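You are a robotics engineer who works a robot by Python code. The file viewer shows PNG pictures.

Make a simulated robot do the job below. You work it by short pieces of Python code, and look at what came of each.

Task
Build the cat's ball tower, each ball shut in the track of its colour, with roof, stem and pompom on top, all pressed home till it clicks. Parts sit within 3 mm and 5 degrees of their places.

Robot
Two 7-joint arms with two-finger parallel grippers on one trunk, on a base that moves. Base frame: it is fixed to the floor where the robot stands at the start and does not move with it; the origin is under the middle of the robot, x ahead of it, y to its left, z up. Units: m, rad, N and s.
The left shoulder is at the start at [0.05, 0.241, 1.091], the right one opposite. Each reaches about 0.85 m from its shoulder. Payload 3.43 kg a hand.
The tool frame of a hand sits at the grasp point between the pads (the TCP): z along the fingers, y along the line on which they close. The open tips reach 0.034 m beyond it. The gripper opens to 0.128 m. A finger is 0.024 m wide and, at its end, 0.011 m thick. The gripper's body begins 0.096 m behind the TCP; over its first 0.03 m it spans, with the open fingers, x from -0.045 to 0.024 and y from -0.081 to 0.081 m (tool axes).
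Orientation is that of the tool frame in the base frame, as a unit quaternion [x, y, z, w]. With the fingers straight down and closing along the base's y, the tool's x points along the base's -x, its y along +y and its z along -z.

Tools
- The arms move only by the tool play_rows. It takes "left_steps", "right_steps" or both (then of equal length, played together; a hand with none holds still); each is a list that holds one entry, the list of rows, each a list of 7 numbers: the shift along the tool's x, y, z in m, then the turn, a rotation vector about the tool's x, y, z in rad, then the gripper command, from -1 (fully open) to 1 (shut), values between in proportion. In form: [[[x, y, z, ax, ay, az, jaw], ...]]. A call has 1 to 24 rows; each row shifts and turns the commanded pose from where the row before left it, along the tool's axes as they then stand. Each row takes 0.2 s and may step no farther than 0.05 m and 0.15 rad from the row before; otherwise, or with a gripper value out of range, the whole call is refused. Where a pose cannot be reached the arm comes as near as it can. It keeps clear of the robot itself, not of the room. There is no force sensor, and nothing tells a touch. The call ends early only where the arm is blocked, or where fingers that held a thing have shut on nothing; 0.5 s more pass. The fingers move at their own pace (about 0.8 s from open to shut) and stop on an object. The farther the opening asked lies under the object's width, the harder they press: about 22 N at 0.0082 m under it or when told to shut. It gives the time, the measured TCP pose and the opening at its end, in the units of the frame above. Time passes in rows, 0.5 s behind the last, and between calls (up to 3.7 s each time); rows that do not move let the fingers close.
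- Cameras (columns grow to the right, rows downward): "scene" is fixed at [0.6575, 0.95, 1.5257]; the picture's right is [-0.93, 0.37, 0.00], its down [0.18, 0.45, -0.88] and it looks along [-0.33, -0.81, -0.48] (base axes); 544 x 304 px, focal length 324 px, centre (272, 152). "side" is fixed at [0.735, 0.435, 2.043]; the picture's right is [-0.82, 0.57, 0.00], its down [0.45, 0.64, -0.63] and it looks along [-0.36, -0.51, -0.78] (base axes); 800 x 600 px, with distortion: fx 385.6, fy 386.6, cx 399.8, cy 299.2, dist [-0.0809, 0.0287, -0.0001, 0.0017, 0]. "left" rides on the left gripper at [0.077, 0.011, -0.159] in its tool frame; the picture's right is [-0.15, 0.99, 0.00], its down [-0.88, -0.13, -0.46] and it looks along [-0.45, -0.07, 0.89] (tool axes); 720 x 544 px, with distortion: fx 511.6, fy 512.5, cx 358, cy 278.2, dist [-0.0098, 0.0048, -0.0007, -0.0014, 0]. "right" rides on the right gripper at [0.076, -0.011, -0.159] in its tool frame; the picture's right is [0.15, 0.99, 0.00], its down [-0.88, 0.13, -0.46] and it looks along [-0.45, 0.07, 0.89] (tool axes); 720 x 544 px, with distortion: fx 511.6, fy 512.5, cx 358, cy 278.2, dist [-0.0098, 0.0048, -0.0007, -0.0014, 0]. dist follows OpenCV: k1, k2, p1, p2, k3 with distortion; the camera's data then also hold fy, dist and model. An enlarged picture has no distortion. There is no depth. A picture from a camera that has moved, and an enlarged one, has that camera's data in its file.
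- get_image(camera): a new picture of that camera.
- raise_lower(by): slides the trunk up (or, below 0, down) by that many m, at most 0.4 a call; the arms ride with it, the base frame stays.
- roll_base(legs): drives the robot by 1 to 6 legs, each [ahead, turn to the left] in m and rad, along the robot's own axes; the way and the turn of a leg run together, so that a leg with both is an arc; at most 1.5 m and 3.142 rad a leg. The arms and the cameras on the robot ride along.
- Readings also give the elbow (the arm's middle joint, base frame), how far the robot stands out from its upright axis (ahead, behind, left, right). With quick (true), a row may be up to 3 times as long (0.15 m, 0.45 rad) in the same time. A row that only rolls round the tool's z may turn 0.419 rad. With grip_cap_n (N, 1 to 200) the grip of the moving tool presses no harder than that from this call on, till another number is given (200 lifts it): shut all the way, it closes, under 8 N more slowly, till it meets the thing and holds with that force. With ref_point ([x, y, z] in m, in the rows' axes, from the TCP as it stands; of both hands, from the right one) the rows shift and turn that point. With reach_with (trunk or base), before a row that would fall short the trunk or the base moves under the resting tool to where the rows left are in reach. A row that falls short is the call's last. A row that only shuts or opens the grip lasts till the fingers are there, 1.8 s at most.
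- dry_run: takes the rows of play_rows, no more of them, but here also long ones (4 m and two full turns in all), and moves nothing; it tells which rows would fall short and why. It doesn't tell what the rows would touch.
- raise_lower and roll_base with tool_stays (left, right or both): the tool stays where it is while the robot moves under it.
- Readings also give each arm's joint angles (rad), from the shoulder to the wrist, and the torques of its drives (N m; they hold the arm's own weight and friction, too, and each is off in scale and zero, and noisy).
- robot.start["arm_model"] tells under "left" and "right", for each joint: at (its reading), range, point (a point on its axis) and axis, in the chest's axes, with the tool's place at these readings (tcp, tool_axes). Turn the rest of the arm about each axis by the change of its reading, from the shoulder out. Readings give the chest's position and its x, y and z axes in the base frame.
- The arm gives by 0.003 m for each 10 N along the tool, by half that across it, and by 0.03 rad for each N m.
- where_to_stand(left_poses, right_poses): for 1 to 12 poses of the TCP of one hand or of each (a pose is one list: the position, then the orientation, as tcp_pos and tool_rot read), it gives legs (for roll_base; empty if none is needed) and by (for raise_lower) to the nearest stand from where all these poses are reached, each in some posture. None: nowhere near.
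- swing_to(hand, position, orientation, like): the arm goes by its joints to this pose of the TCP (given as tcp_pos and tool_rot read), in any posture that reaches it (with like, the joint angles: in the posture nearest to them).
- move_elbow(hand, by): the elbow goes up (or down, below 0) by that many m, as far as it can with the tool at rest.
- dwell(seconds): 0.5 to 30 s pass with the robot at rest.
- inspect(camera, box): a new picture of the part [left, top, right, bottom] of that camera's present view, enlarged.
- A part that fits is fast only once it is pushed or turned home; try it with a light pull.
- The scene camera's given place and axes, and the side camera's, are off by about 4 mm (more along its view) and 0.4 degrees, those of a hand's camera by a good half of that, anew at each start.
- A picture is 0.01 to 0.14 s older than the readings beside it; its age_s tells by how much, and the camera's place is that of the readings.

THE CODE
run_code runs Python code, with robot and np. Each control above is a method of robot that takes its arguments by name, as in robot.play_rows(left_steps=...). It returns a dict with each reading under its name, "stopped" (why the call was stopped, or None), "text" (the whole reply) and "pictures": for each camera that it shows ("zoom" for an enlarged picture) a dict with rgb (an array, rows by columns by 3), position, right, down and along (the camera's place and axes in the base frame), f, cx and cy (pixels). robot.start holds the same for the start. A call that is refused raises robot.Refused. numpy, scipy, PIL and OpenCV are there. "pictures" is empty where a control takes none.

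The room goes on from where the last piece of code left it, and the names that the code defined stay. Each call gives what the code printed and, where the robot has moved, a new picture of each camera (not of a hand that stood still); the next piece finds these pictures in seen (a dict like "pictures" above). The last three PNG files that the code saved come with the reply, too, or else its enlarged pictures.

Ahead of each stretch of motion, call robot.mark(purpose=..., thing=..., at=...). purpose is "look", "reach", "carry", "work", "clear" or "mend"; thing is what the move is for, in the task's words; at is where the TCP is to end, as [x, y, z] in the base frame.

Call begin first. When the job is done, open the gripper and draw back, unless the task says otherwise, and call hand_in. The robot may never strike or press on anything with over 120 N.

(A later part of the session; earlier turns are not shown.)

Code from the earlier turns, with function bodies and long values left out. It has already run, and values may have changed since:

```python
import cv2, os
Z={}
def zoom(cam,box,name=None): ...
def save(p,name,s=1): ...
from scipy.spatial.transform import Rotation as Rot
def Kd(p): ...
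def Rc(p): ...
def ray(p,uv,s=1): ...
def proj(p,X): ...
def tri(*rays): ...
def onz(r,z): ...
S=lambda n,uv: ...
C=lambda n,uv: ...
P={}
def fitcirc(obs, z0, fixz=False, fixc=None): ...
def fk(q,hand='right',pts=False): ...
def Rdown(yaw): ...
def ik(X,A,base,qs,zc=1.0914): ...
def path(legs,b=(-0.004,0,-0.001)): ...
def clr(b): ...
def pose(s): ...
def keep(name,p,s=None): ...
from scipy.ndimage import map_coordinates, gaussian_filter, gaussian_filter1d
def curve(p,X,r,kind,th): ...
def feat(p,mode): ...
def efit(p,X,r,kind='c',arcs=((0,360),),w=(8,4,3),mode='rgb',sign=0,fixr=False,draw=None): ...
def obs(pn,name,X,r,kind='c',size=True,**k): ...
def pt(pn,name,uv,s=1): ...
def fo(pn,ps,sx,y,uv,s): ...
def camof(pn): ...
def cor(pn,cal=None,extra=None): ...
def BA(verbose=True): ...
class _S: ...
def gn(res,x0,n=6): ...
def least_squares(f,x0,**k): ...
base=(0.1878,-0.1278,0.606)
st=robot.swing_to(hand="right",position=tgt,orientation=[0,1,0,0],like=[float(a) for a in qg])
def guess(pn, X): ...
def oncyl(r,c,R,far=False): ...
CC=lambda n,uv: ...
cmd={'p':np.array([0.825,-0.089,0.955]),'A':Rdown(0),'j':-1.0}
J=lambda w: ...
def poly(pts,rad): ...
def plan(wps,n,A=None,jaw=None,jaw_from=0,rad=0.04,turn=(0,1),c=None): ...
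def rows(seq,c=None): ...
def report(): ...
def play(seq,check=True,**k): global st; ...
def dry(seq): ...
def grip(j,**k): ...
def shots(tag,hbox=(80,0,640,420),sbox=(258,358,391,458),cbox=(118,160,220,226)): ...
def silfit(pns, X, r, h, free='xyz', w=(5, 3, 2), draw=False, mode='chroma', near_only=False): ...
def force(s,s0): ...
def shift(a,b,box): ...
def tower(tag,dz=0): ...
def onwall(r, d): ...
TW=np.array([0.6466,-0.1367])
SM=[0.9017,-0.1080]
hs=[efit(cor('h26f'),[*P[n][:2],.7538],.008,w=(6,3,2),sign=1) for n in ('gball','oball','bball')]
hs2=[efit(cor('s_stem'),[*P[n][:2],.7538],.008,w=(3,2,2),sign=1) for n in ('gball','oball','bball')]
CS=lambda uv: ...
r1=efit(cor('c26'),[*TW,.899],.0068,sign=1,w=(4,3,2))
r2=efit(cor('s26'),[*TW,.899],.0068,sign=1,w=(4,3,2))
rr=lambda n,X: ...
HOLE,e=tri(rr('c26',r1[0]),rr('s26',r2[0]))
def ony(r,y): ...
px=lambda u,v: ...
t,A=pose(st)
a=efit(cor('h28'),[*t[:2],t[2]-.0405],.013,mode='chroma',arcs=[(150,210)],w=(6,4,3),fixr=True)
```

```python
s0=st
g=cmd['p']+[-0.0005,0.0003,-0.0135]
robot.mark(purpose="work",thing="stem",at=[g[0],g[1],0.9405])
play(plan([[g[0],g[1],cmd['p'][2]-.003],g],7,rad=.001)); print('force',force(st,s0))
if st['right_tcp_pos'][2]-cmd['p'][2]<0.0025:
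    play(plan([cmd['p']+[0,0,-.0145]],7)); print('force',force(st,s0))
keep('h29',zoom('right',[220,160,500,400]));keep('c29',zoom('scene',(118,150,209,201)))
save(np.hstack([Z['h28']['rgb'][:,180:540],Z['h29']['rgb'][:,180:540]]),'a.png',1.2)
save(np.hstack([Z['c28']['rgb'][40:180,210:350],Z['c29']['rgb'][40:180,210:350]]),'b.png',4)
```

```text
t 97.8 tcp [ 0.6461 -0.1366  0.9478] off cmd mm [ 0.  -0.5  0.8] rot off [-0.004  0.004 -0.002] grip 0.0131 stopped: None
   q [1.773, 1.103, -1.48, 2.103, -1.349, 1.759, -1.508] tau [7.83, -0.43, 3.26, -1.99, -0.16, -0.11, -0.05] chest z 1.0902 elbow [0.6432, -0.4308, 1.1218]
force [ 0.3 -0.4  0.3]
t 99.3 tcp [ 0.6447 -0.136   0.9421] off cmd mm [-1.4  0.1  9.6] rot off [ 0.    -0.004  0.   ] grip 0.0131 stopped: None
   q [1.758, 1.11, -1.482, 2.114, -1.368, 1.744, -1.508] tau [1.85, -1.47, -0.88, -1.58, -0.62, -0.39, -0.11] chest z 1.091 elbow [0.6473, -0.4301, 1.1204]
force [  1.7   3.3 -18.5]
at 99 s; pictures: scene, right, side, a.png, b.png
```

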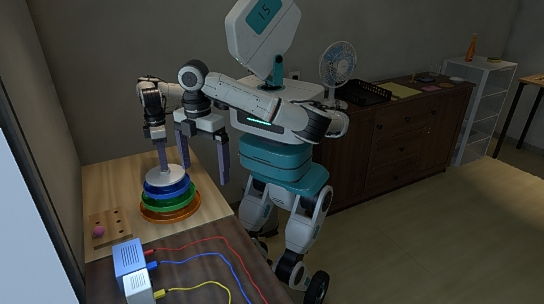

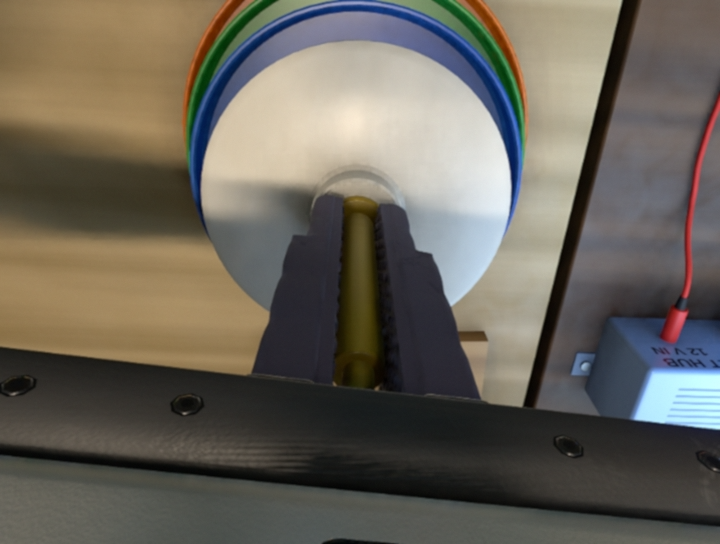

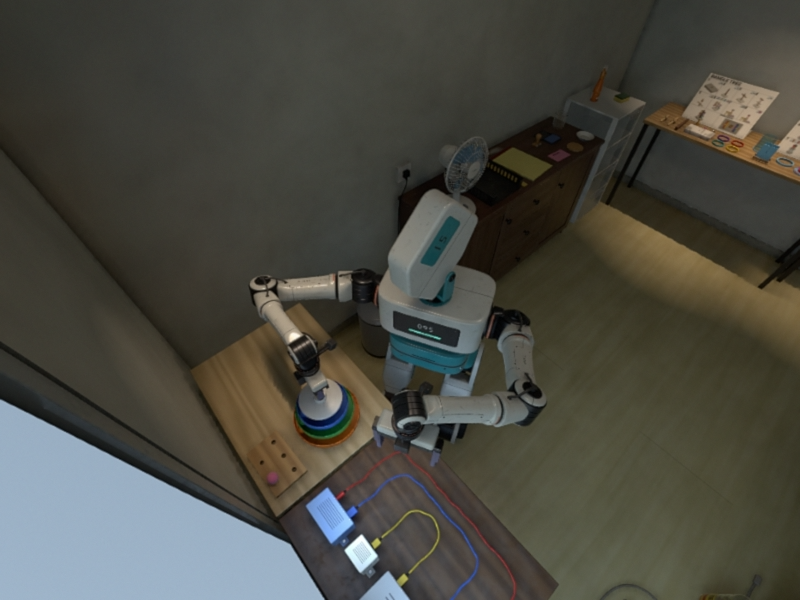

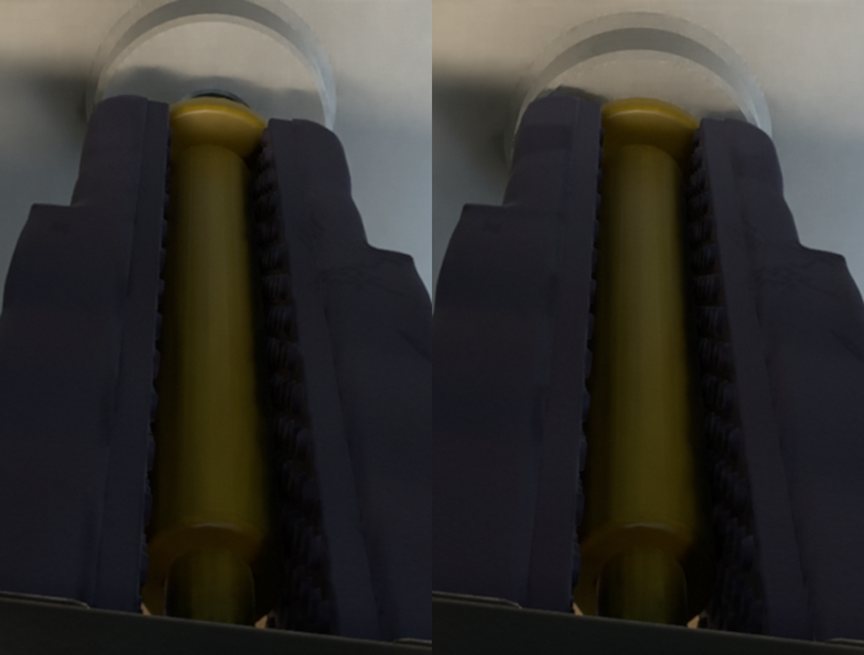

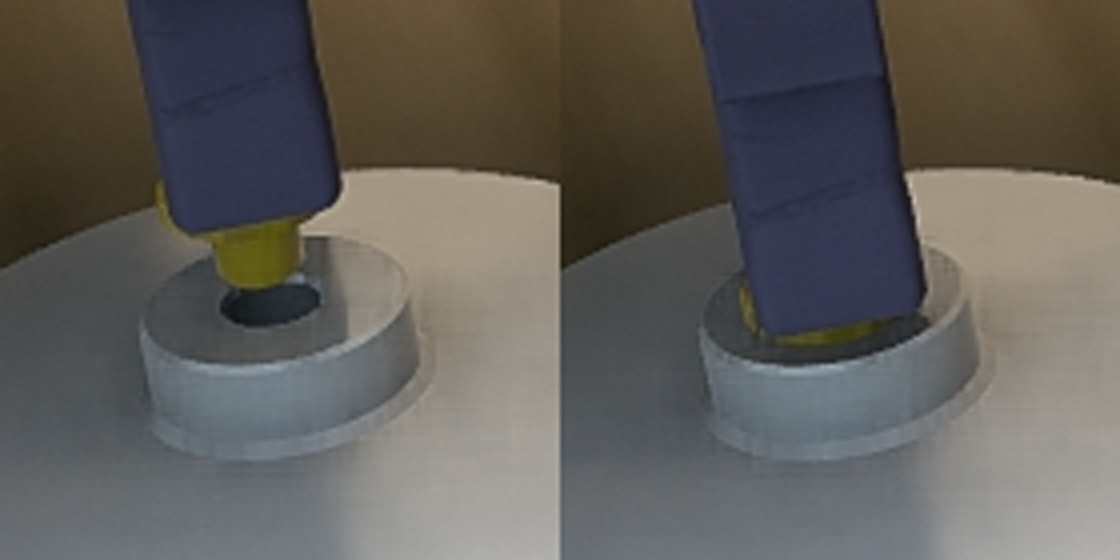

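```python
g=np.r_[cmd['p'][:2],0.9472]
robot.mark(purpose="work",thing="stem",at=g.tolist())
play(plan([g],5)); print('force',force(st,s0))
shots('30',hbox=(220,160,500,400),cbox=(112,150,222,226)); tower('30',.002)
keep('c30b',zoom('scene',(118,150,209,201)))
save(np.hstack([Z['c29']['rgb'][40:180,210:350],Z['c30b']['rgb'][40:180,210:350]]),'b.png',4)
```

```text
t 100.7 tcp [ 0.6465 -0.1364  0.9461] off cmd mm [ 0.4 -0.3 -1.1] rot off [-0.002  0.    -0.002] grip 0.0131 stopped: None
   q [1.763, 1.103, -1.473, 2.108, -1.356, 1.758, -1.506] tau [9.77, -1.18, 4.97, -2.4, -0.06, -0.06, -0.08] chest z 1.0903 elbow [0.6438, -0.4298, 1.122]
force [-0.3  0.8  6.1]
roof [ 0.6474 -0.1377  0.8768] rise mm 3.4 371 0.27
blue [ 0.6474 -0.1384  0.8319] rise mm 3.4 200 0.11
green [ 0.6471 -0.1381  0.7877] rise mm 3.3 194 0.09
orange [ 0.647  -0.1373  0.7425] rise mm 2.9 200 0.19
at 101 s; pictures: scene, right, side, b.png
```

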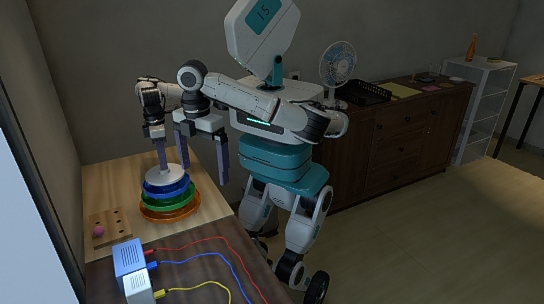

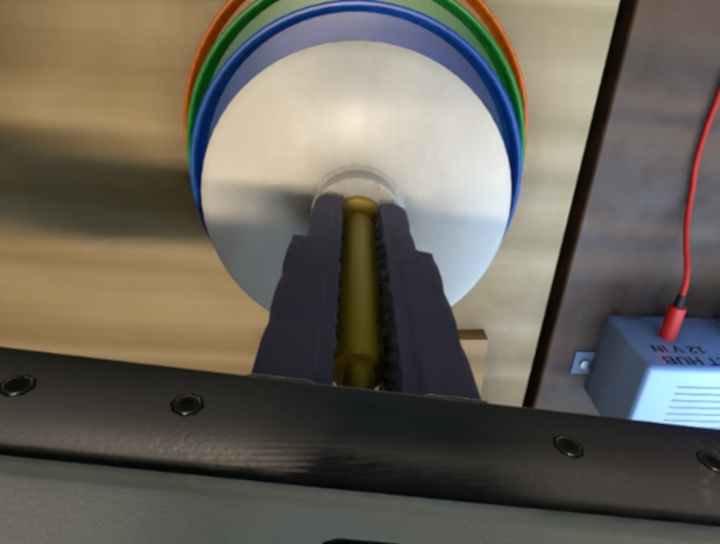

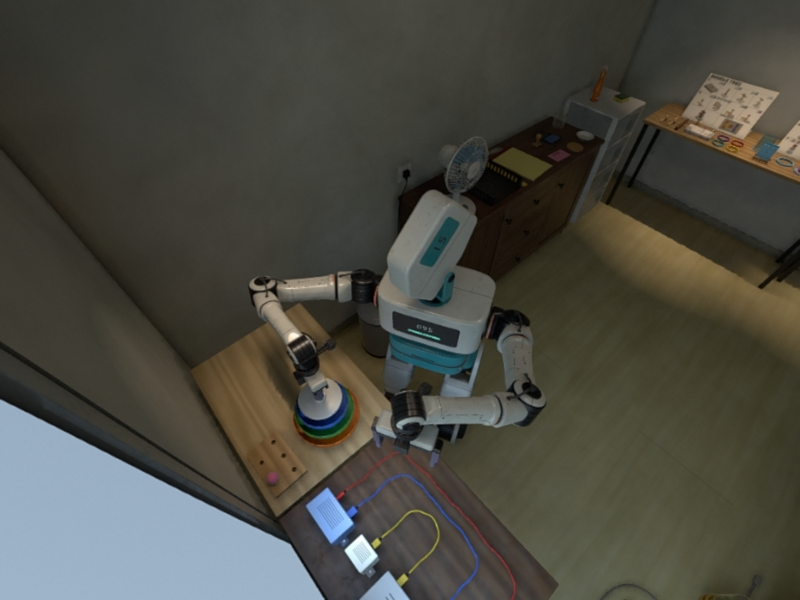

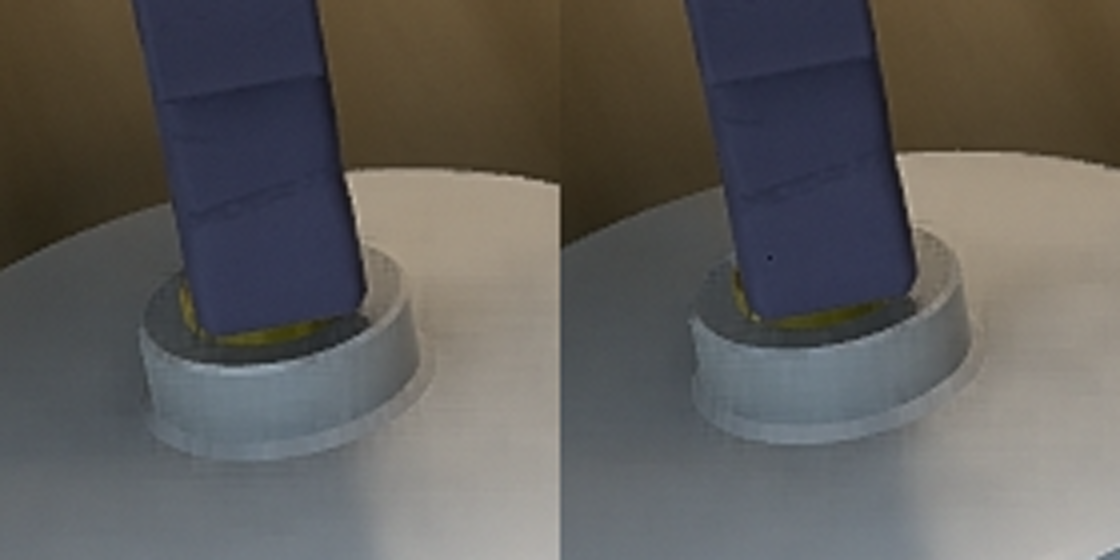

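```python
g=np.r_[cmd['p'][:2],0.9413]
robot.mark(purpose="work",thing="stem",at=g.tolist()); play(plan([g],3))
robot.mark(purpose="clear",thing="stem",at=[g[0]+.08,g[1],.965]); grip(J(.054))
shots('31',hbox=(220,160,500,400),cbox=(112,150,222,226)); tower('31')
def sim(seq,q):
    out=[];Rb=Rot.from_euler('z',base[2]);o=np.array([base[0],base[1],st['chest position'][2]])
    for s in seq:
        q,e,ea=ik(s['p'],s['A'],base,q,o[2]); pts=Rb.apply(np.array(fk(q,pts=True)[2]))+o
        top=np.array([*TW,1.013]); chain=np.concatenate([np.linspace(pts[i],pts[i+1],15) for i in range(1,6)])
        cam=s['p']+s['A']@[.085,-.011,-.17]
        print(s['p'].round(3),q.round(2),'elbow',pts[3].round(3),'axis-stem',np.linalg.norm(chain-top,axis=1).min().round(3),'cam',np.linalg.norm(cam-top).round(3))
    return q
PM=np.array([0.8910,-0.0393,0.7693]); g=PM+[0,0,0.0245]
seq=plan([cmd['p']+[.075,0,.03],[*g[:2],.91],g],19,rad=[.04,.06]); dry(seq)
qq=sim(seq[1::2]+seq[-1:],np.array(st['right_joint angles']))
```

```text
t 101.5 tcp [ 0.6468 -0.1365  0.9423] off cmd mm [ 0.7 -0.4  1. ] rot off [-0.002 -0.004 -0.002] grip 0.0131 stopped: None
   q [1.754, 1.107, -1.477, 2.112, -1.367, 1.749, -1.506] tau [7.42, -0.79, 3.32, -2.3, -0.06, -0.2, -0.12] chest z 1.0905 elbow [0.6437, -0.4335, 1.1208]
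t 102.5 tcp [ 0.6464 -0.1348  0.9412] off cmd mm [ 0.3  1.3 -0.1] rot off [-0.002 -0.002 -0.002] grip 0.0534 stopped: None
   q [1.752, 1.107, -1.477, 2.112, -1.368, 1.747, -1.506] tau [7.82, -0.32, 3.31, -1.84, -0.01, -0.05, -0.06] chest z 1.0903 elbow [0.644, -0.4309, 1.1219]
roof [ 0.6479 -0.1374  0.8734] rise mm 0.0 371 0.19
blue [ 0.6479 -0.1381  0.8286] rise mm 0.1 200 0.11
green [ 0.6478 -0.1377  0.7844] rise mm 0.0 194 0.1
orange [ 0.6479 -0.1369  0.7398] rise mm 0.2 203 0.12
every row is in reach
[ 0.656 -0.136  0.945] [ 1.76  1.11 -1.47  2.08 -1.37  1.76 -1.54] elbow [ 0.645 -0.43   1.121] axis-stem 0.114 cam 0.128
[ 0.683 -0.136  0.956] [ 1.77  1.09 -1.47  1.97 -1.38  1.79 -1.63] elbow [ 0.647 -0.427  1.124] axis-stem 0.13 cam 0.123
[ 0.728 -0.129  0.965] [ 1.77  1.04 -1.48  1.79 -1.41  1.81 -1.76] elbow [ 0.653 -0.411  1.127] axis-stem 0.156 cam 0.122
[ 0.778 -0.104  0.951] [ 1.74  0.92 -1.51  1.55 -1.47  1.77 -1.9 ] elbow [ 0.665 -0.376  1.126] axis-stem 0.18 cam 0.119
[ 0.829 -0.074  0.932] [ 1.7   0.76 -1.54  1.24 -1.52  1.72 -2.06] elbow [ 0.674 -0.327  1.122] axis-stem 0.188 cam 0.142
[ 0.875 -0.048  0.904] [ 1.65  0.58 -1.56  0.88 -1.55  1.66 -2.24] elbow [ 0.675 -0.27   1.113] axis-stem 0.16 cam 0.174
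[ 0.891 -0.039  0.855] [ 1.57  0.5  -1.57  0.72 -1.57  1.57 -2.32] elbow [ 0.673 -0.246  1.091] axis-stem 0.13 cam 0.182
[ 0.891 -0.039  0.817] [ 1.51  0.5  -1.58  0.71 -1.58  1.5  -2.32] elbow [ 0.672 -0.244  1.073] axis-stem 0.117 cam 0.183
[ 0.891 -0.039  0.796] [ 1.48  0.49 -1.58  0.69 -1.58  1.47 -2.33] elbow [ 0.671 -0.241  1.063] axis-stem 0.11 cam 0.187
[ 0.891 -0.039  0.794] [ 1.47  0.48 -1.58  0.68 -1.58  1.46 -2.33] elbow [ 0.67  -0.241  1.062] axis-stem 0.109 cam 0.188
at 103 s; pictures: scene, right, side, 172_zoom.png, 173_zoom.png, 174_zoom.png
```

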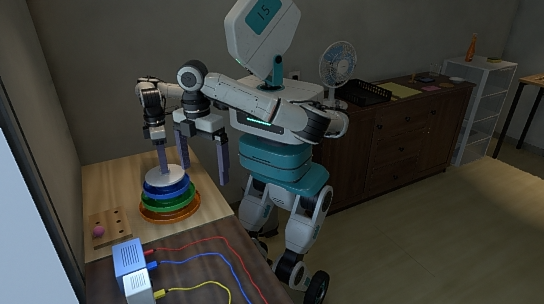

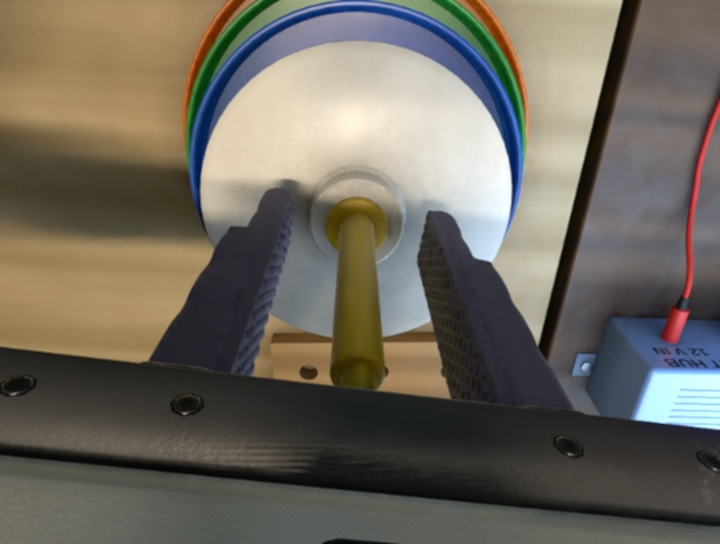

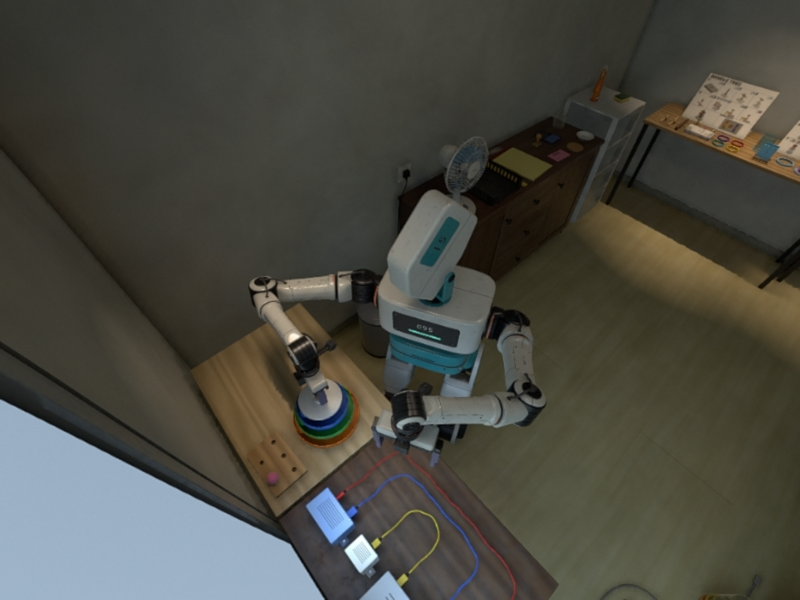

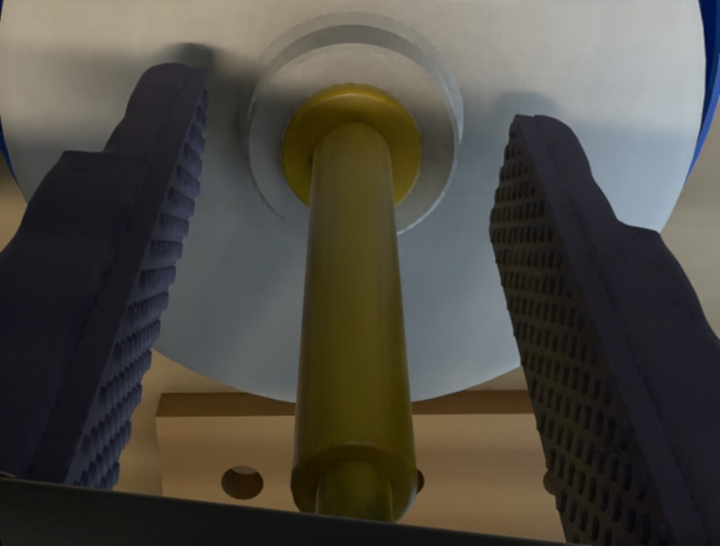

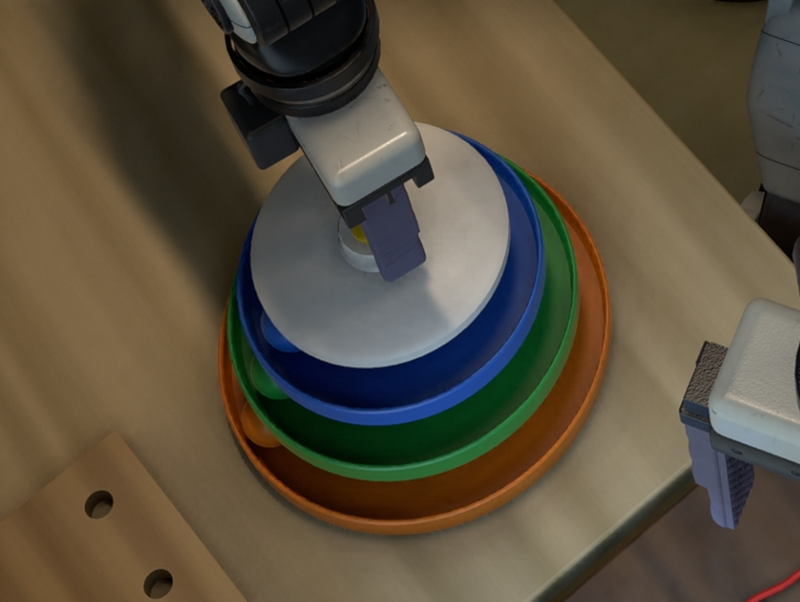

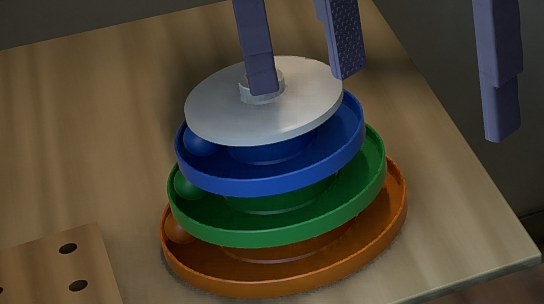

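```python
g=PM+[0.0002,0,0.0232]
seq=plan([cmd['p']+[.075,0,.03],[*g[:2],.91],g],19,rad=[.04,.06])
robot.mark(purpose="reach",thing="pompom",at=g.tolist()); play(seq)
keep('h32',zoom('right',[250,150,470,320])); d=Z['h32']['rgb'].copy(); t,A=pose(st)
a=efit(cor('h32'),PM,.018,'s',mode='chroma',w=(14,6,3),draw=d);print(a,A.T@(a[0]-t)); save(d,'a.png')
keep('c32',zoom('scene',(114,135,205,186)));keep('s32',zoom('side',(250,335,383,435))); save(Z['c32'],'b.png',2.5);save(Z['s32']['rgb'][180:480,200:600],'c.png',3)
```

```text
t 106.6 tcp [ 0.8902 -0.0389  0.7918] off cmd mm [-1.   0.4 -0.7] rot off [-0.002 -0.002 -0.002] grip 0.0534 stopped: None
   q [1.464, 0.483, -1.574, 0.684, -1.592, 1.464, -2.332] tau [14.45, 0.52, 1.94, -0.45, -0.05, -0.13, -0.11] chest z 1.0908 elbow [0.6699, -0.239, 1.0611]
(array([ 0.8918, -0.0375,  0.7693]), 0.017886797396308832, 0.27) [-0.0015  0.0015  0.0225]
at 107 s; pictures: scene, right, side, a.png, b.png, c.png
```

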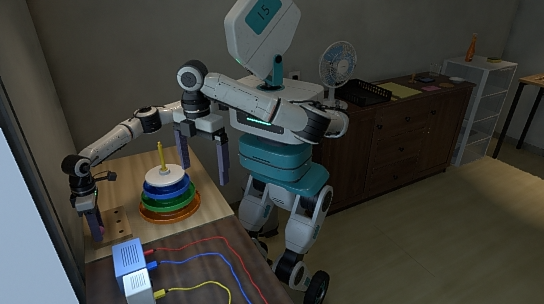

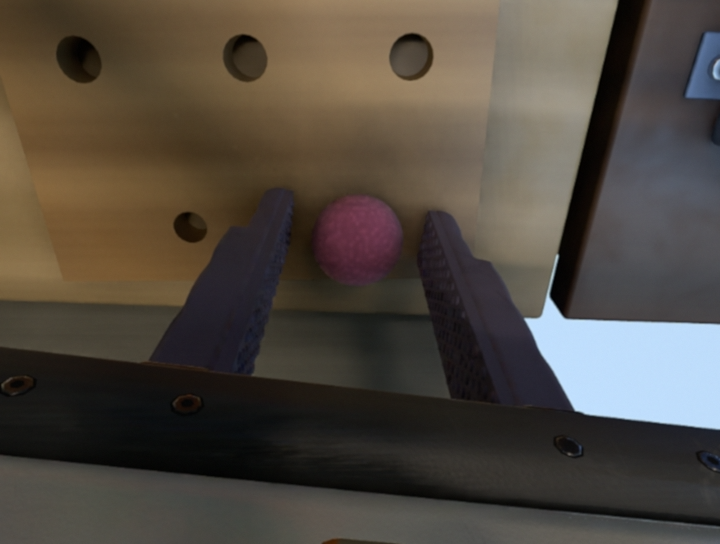

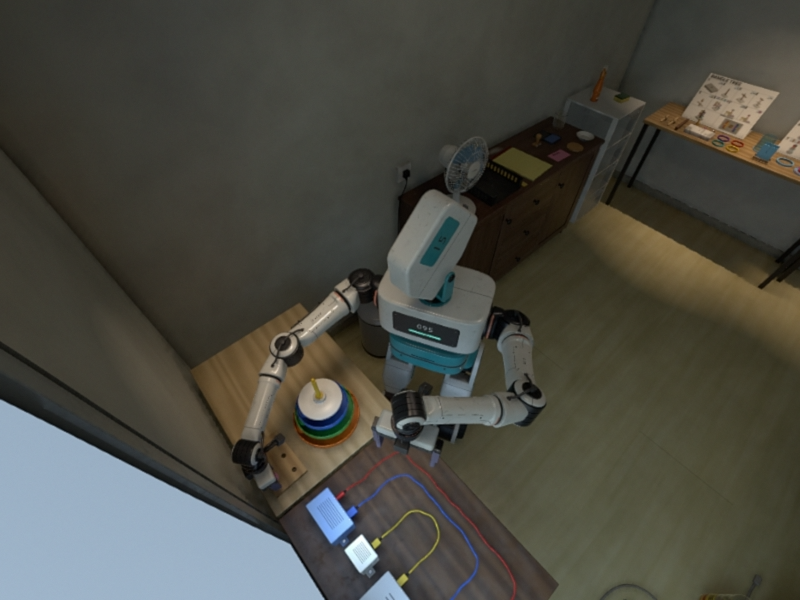

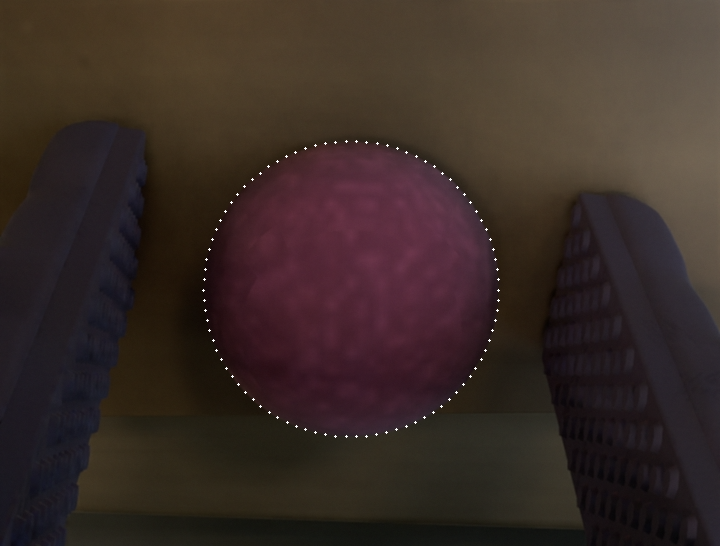

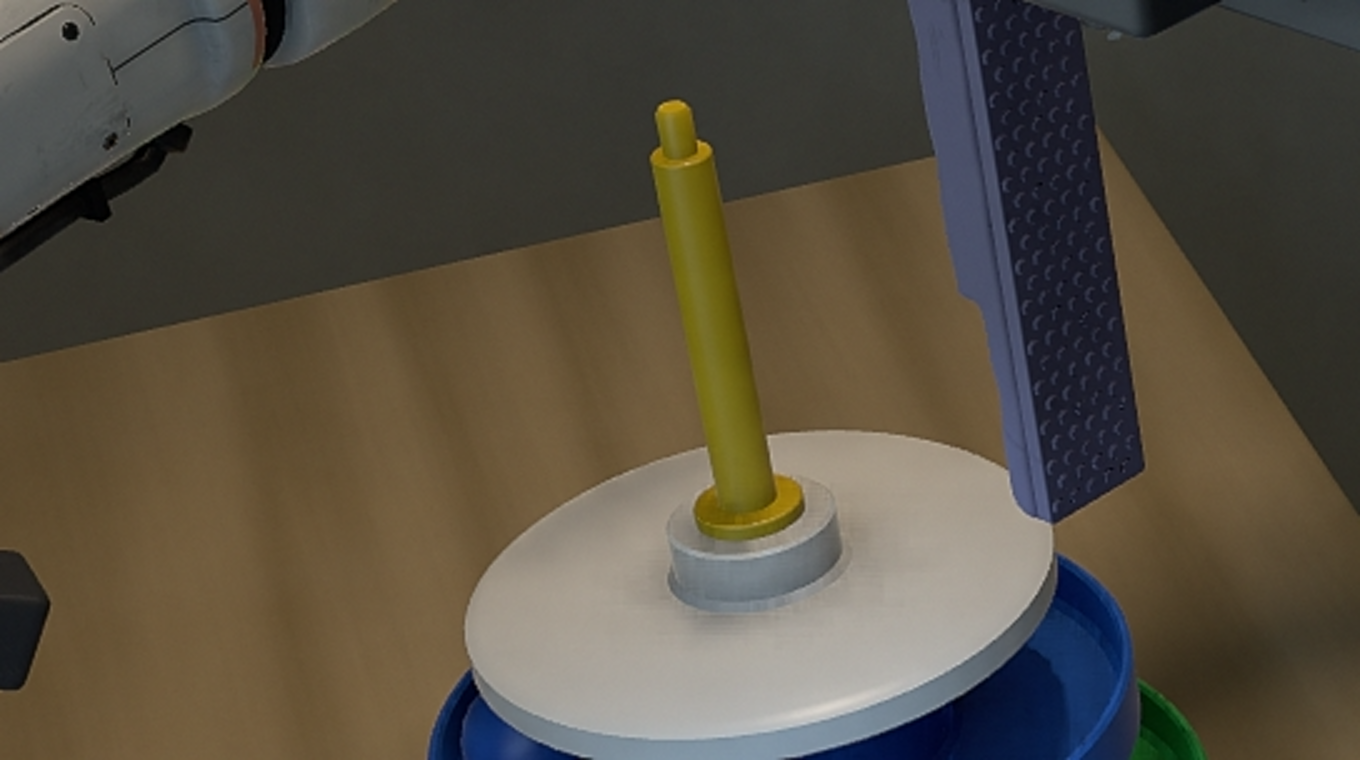

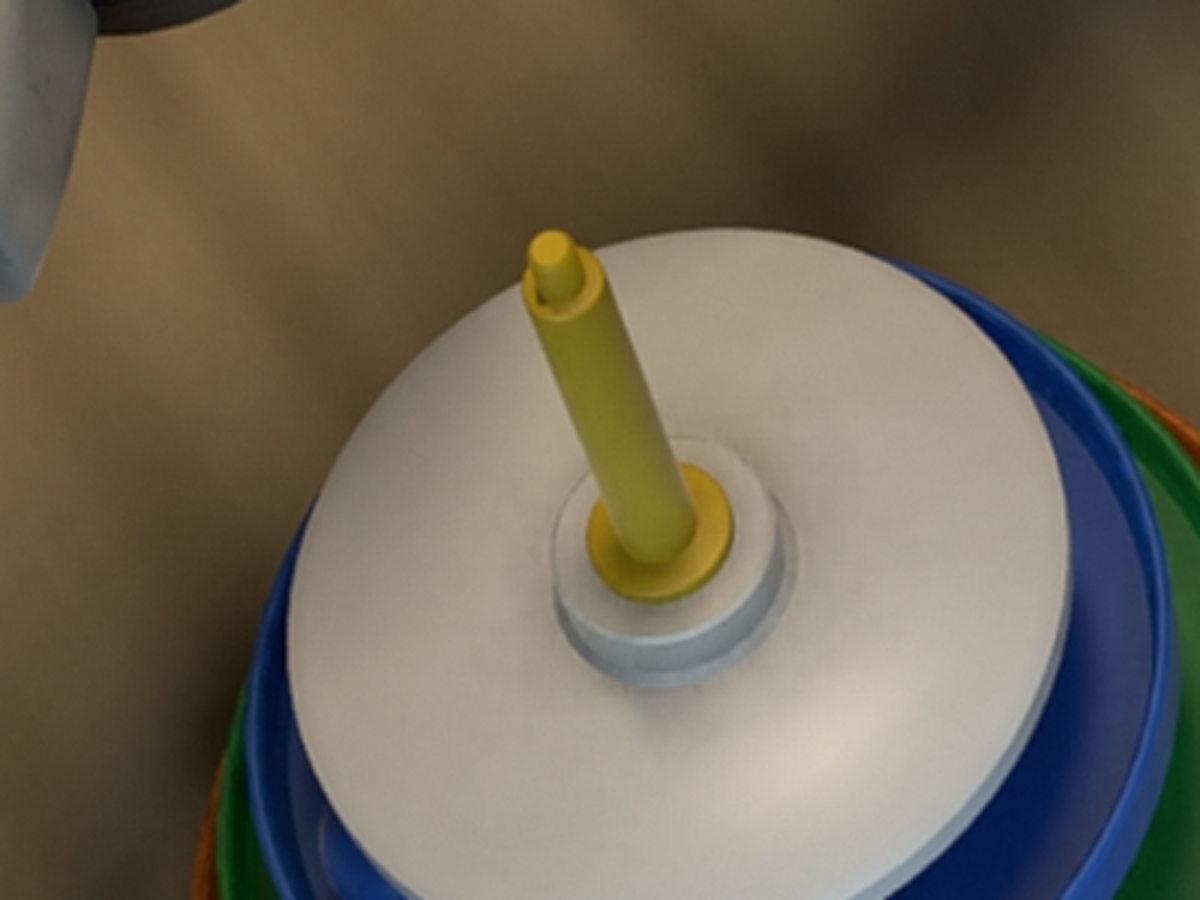

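```python
Mp=np.mean([Z[n]['A'].T@(Z[n]['position']-Z[n]['tcp']) for n in ('h0','h1')],0); MR=Rc(Z['h0'])@Z['h0']['A']+Rc(Z['h1'])@Z['h1']['A']; u_,_,v_=np.linalg.svd(MR);MR=u_@v_
def toolof(n): A=Rc(Z[n]).T@MR; return Z[n]['position']-A@Mp,A
t,A=toolof('h32');print(t,pose(st)[0],'pom in tool',A.T@(a[0]-t))
for uv in [(146,131),(581,194)]:
    o,v=ray(cor('h32'),uv);o=A.T@(o-t);v=A.T@v;print('tip',o+v*(.034-o[2])/v[2])
sx=lambda u,v:((u+.5)/3-.5+200,(v+.5)/3-.5+180)
for n,a_,b_ in [('top',(673,106),(550,248)),('shoulder',(681,154),(564,283)),('flange',(749,503),(660,530)),('boss',(752,513),(665,537))]:
    X,e=tri(ray(cor('c32'),a_,2.5),ray(cor('s32'),sx(*b_)));print(n,X,e); P['T'+n]=X
t31,A31=toolof('h31');print(t31)
print(efit(cor('h31'),[.6475,-.136,.9035],.013,mode='chroma',arcs=[(50,310)],w=(8,4,3)), onz(ray(cor('h31'),(354,486)),1.001))
```

```text
[ 0.8906 -0.0375  0.7932] [ 0.8902 -0.0389  0.7918] pom in tool [-0.001  -0.      0.0239]
tip [ 0.0118 -0.0273  0.034 ]
tip [0.0118 0.0271 0.034 ]
top [ 0.6473 -0.1377  1.0129] [0.0006, 0.0006]
shoulder [ 0.6475 -0.1376  1.0004] [0.0004, 0.0004]
flange [ 0.6475 -0.1375  0.9036] [0.0003, 0.0003]
boss [ 0.6472 -0.1371  0.9009] [0.0003, 0.0003]
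[ 0.6465 -0.1343  0.9405]
(array([ 0.6471, -0.1346,  0.9035]), 0.012827656227549387, 0.86) [ 0.647  -0.1347  1.001 ]
at 107 s; pictures: none, as the robot has not moved
```

```python
robot.mark(purpose="reach",thing="pompom",at=cmd['p'].tolist())
grip(1.0,grip_cap_n=200)
keep('h33',zoom('right',[250,150,470,320])); t,A=toolof('h33')
a=efit(cor('h33'),t+A@[-.001,0,.0235],.018,'s',mode='chroma',w=(8,4,3),arcs=[(40,140),(220,320)]);print(a,A.T@(a[0]-t))
print('texture shift',shift('h32','h33',(280,200,420,340)))
save(np.hstack([Z['h32']['rgb'][100:480,160:560],Z['h33']['rgb'][100:480,160:560]]),'a.png',1.4)
TW=np.array([0.6473,-0.1360])
g=np.array([TW[0]-.0007,TW[1],1.058])
seq=plan([[*cmd['p'][:2],.86],[.80,-.075,1.075],[*g[:2],1.08],g],22,rad=[.035,.07,.02]); dry(seq)
qq=sim(seq[2::3]+seq[-1:],np.array(st['right_joint angles']))
```

```text
t 107.8 tcp [ 0.8902 -0.0388  0.7916] off cmd mm [-1.   0.5 -0.9] rot off [-0.002 -0.002 -0.002] grip 0.0344 stopped: None
   q [1.464, 0.483, -1.574, 0.684, -1.592, 1.463, -2.332] tau [14.74, 0.74, 1.81, -0.34, 0.0, -0.03, -0.07] chest z 1.0908 elbow [0.6699, -0.239, 1.0611]
(array([ 0.8917, -0.0376,  0.7695]), 0.01787891245296325, 0.26) [-0.0011 -0.0002  0.0235]
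texture shift (array([-2.14,  0.71]), 0.968)
every row is in reach
[ 0.891 -0.039  0.814] [ 1.5   0.49 -1.57  0.7  -1.59  1.5  -2.33] elbow [ 0.671 -0.243  1.071] axis-stem 0.116 cam 0.183
[ 0.885 -0.042  0.873] [ 1.6   0.54 -1.56  0.79 -1.57  1.61 -2.28] elbow [ 0.674 -0.256  1.098] axis-stem 0.141 cam 0.176
[ 0.852 -0.055  0.953] [ 1.73  0.64 -1.53  1.02 -1.53  1.76 -2.15] elbow [ 0.674 -0.29   1.133] axis-stem 0.186 cam 0.177
[ 0.81  -0.071  1.041] [ 1.88  0.69 -1.48  1.16 -1.46  1.93 -2.04] elbow [ 0.667 -0.312  1.169] axis-stem 0.228 cam 0.219
[ 0.733 -0.102  1.077] [ 2.03  0.84 -1.51  1.51 -1.27  1.98 -1.8 ] elbow [ 0.653 -0.363  1.189] axis-stem 0.262 cam 0.235
[ 0.668 -0.128  1.079] [ 2.09  0.95 -1.49  1.79 -1.14  1.98 -1.6 ] elbow [ 0.643 -0.399  1.189] axis-stem 0.248 cam 0.245
[ 0.647 -0.136  1.06 ] [ 2.08  1.01 -1.49  1.92 -1.12  1.94 -1.53] elbow [ 0.64  -0.413  1.181] axis-stem 0.228 cam 0.234
[ 0.647 -0.136  1.058] [ 2.07  1.01 -1.5   1.92 -1.13  1.93 -1.53] elbow [ 0.64  -0.414  1.18 ] axis-stem 0.226 cam 0.232
at 108 s; pictures: scene, right, side, a.png
```

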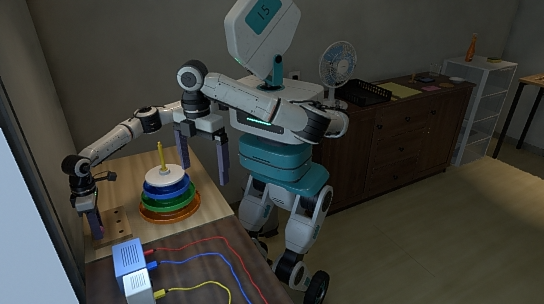

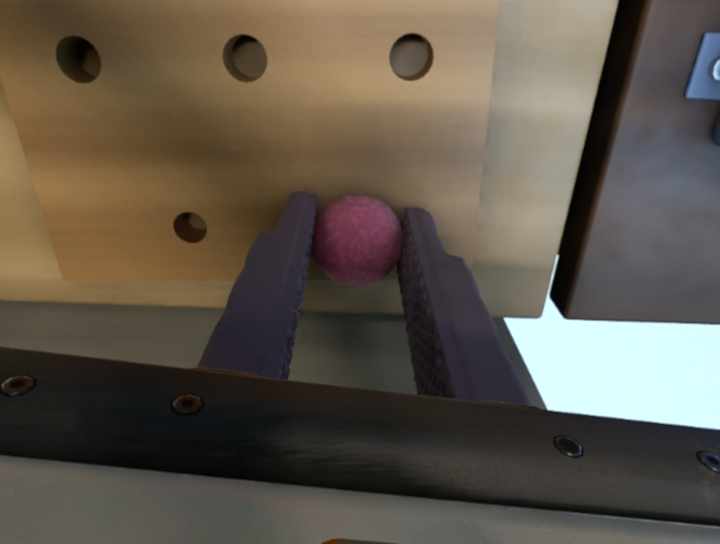

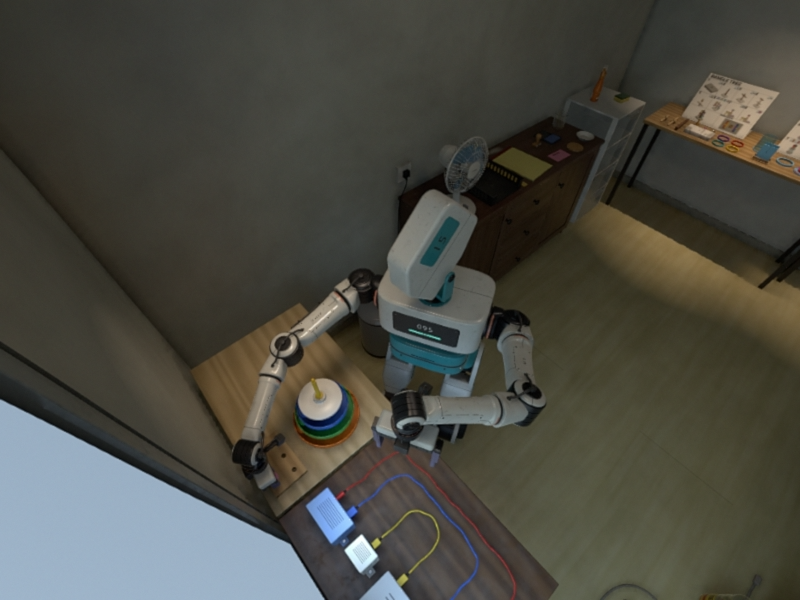

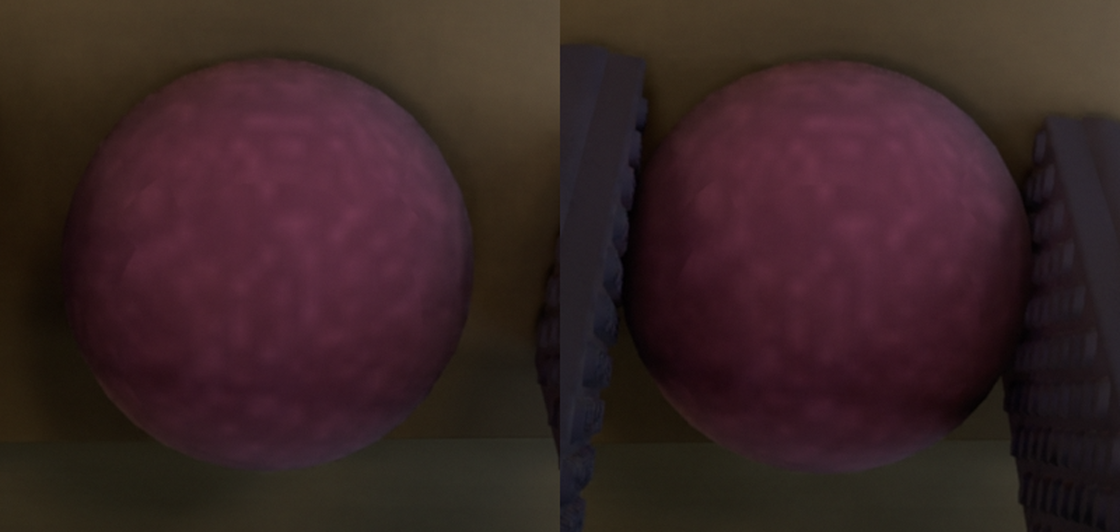

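```python
robot.mark(purpose="carry",thing="pompom",at=[g[0],g[1],1.0395]); play(seq)
keep('h34',zoom('right',[250,150,470,320])); keep('h34w',zoom('right',[190,0,530,290]))
keep('c34',zoom('scene',(114,135,205,186)));keep('s34',zoom('side',(250,335,383,435)));keep('c34b',zoom('scene',(114,120,205,171)))
print('texture shift',shift('h33','h34',(280,200,420,340)))
save(Z['h34w'],'a.png',1.4); save(Z['c34b']['rgb'][30:200,190:350],'b.png',5);save(Z['s34']['rgb'][140:440,200:600],'c.png',2.5)
```

```text
t 112.6 tcp [ 0.6466 -0.1371  1.0584] off cmd mm [ 0.  -1.1  0.4] rot off [-0.002 -0.002 -0.002] grip 0.0344 stopped: None
   q [2.229, 1.007, -1.688, 1.922, -1.084, 1.857, -1.567] tau [8.09, -2.95, 3.21, -3.8, 0.01, -0.08, -0.04] chest z 1.0908 elbow [0.6287, -0.4222, 1.2013]
texture shift (array([-22.74, -31.49]), 0.881)
at 113 s; pictures: scene, right, side, a.png, b.png, c.png
```

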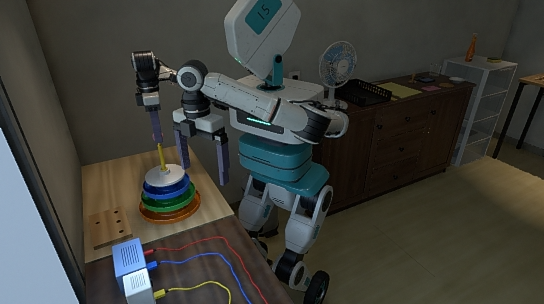

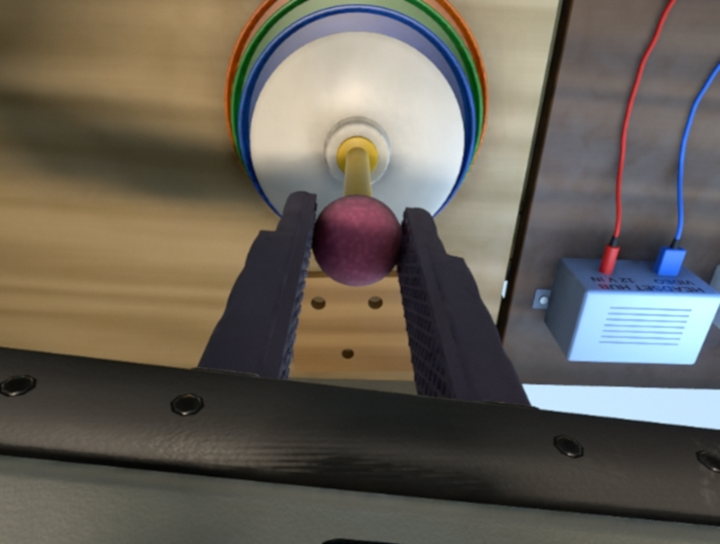

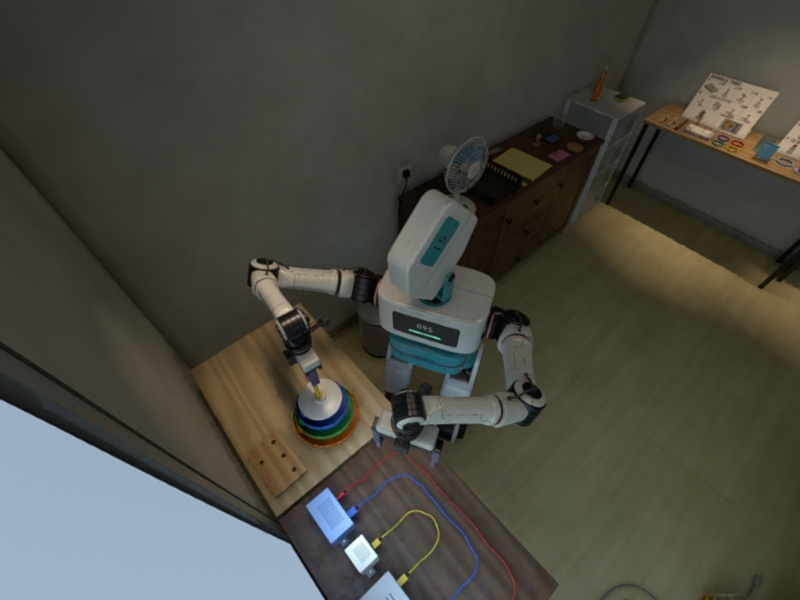

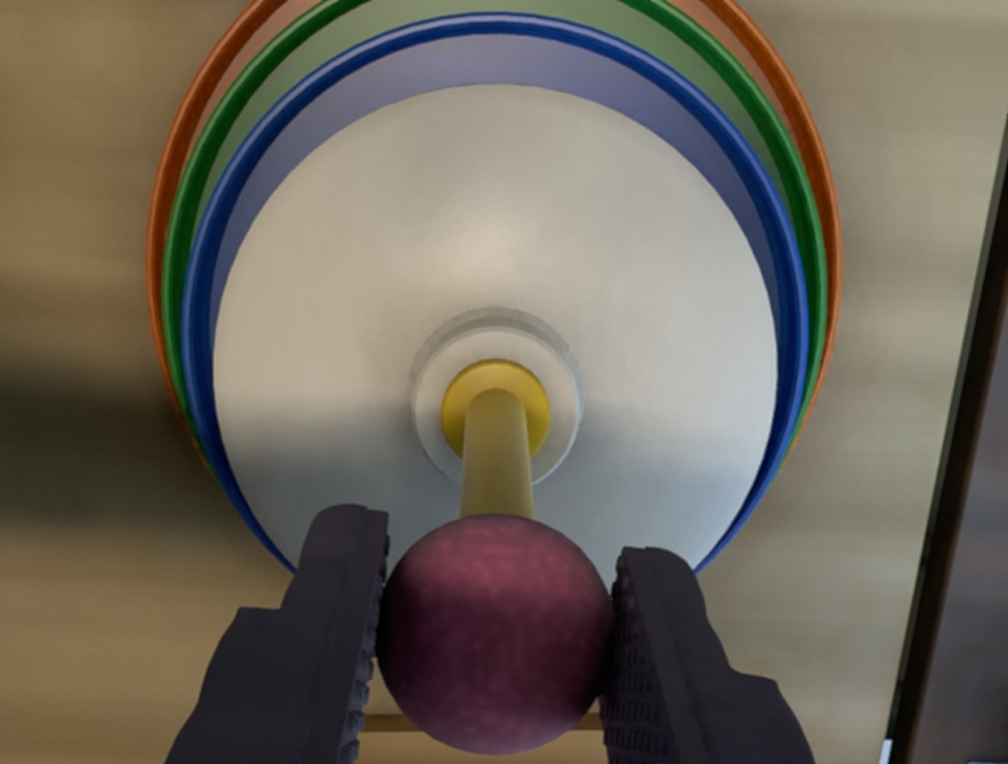

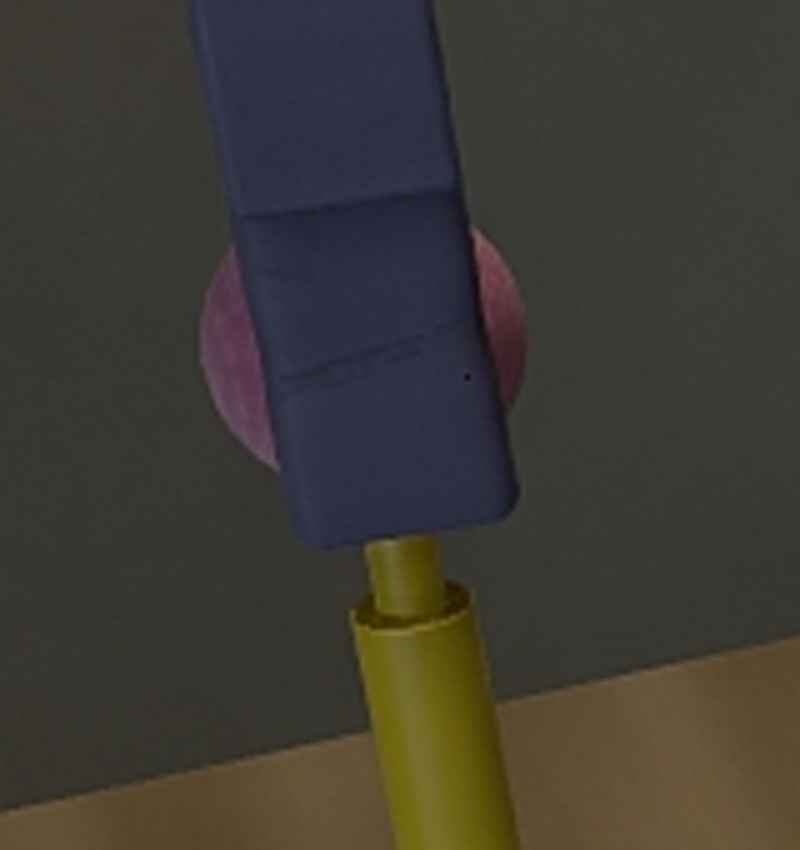

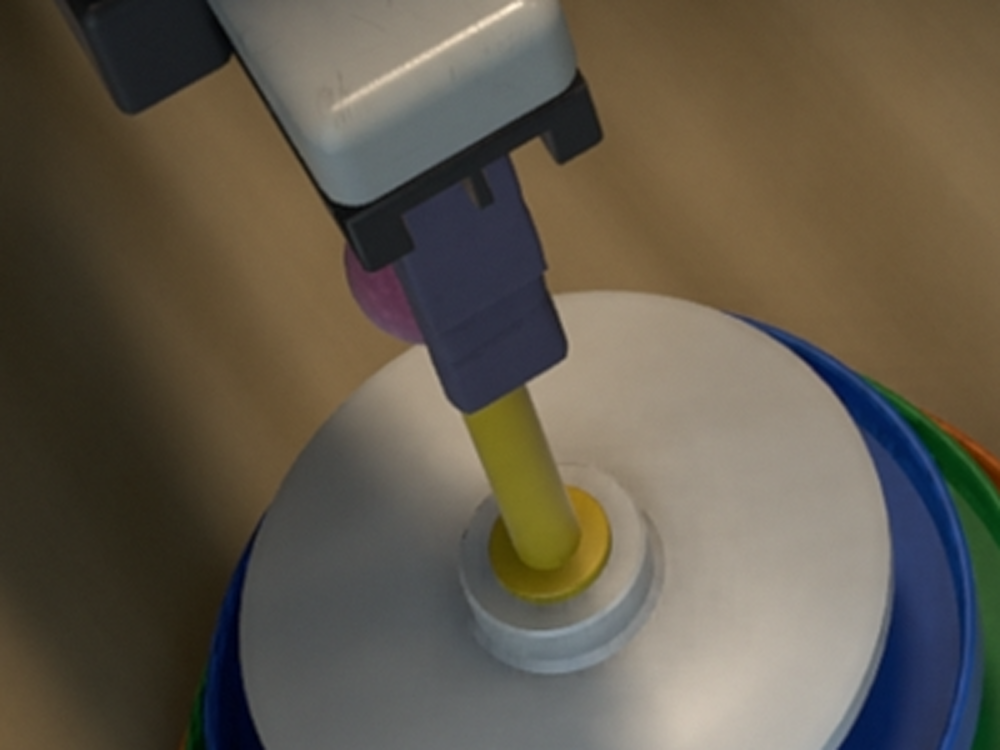

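```python
def hp(n):
    g=Z[n]['rgb'].astype(np.float32).sum(2); return (gaussian_filter(g,1.5)/gaussian_filter(g,8)-1).astype(np.float32)
def tex(a,b):
    m=cv2.matchTemplate(hp(b),hp(a)[175:320,275:425],cv2.TM_CCOEFF_NORMED); _,v,_,l=cv2.minMaxLoc(m); return (l[0]-275,l[1]-175),round(v,2)
print('texture',tex('h33','h34'))
X,r,e=efit(cor('c34b'),[.6475,-.1377,1.034],.018,'s',mode='chroma',arcs=[(-40,20),(135,210)],w=(4,3,2));print(X,r,e,ony(rr('c34b',X),-.1377))
px=lambda u,v:((u+.5)/5-.5+190,(v+.5)/5-.5+30)
for n,uv in [('pin',(403,555)),('shoulder',(411,604)),('pom',(363,335))]: print(n,ony(ray(cor('c34b'),px(*uv)),-.1377))
t,A=toolof('h34w')
a=efit(cor('h34w'),t+A@[-.001,0,.0235],.018,'s',mode='chroma',w=(5,3,2),arcs=[(40,140),(220,320)]);print('pom',a,A.T@(a[0]-t))
a=efit(cor('h34w'),[.6475,-.137,.9035],.013,mode='chroma',arcs=[(50,310)],w=(5,3,2));print('flange',a,A.T@(a[0]-t))
o,v=ray(cor('h34w'),(496.5,505),1.4);print('shaft',o+v*(a[0][0]-o[0])/v[0])
```

```text
texture ((0, 0), 0.86)
[ 0.6467 -0.1402  1.034 ] 0.017896498267259427 0.06 [ 0.6467 -0.1377  1.0351]
pin [ 0.647  -0.1377  1.0071]
shoulder [ 0.6472 -0.1377  1.0006]
pom [ 0.6467 -0.1377  1.0358]
pom (array([ 0.6472, -0.1363,  1.0352]), 0.017752665404958384, 0.25) [-0.0011 -0.0002  0.0235]
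flange (array([ 0.6475, -0.1359,  0.9035]), 0.01280114781702886, 0.04) [-0.0009  0.      0.1552]
shaft [ 0.6475 -0.1358  0.972 ]
at 113 s; pictures: none, as the robot has not moved
```

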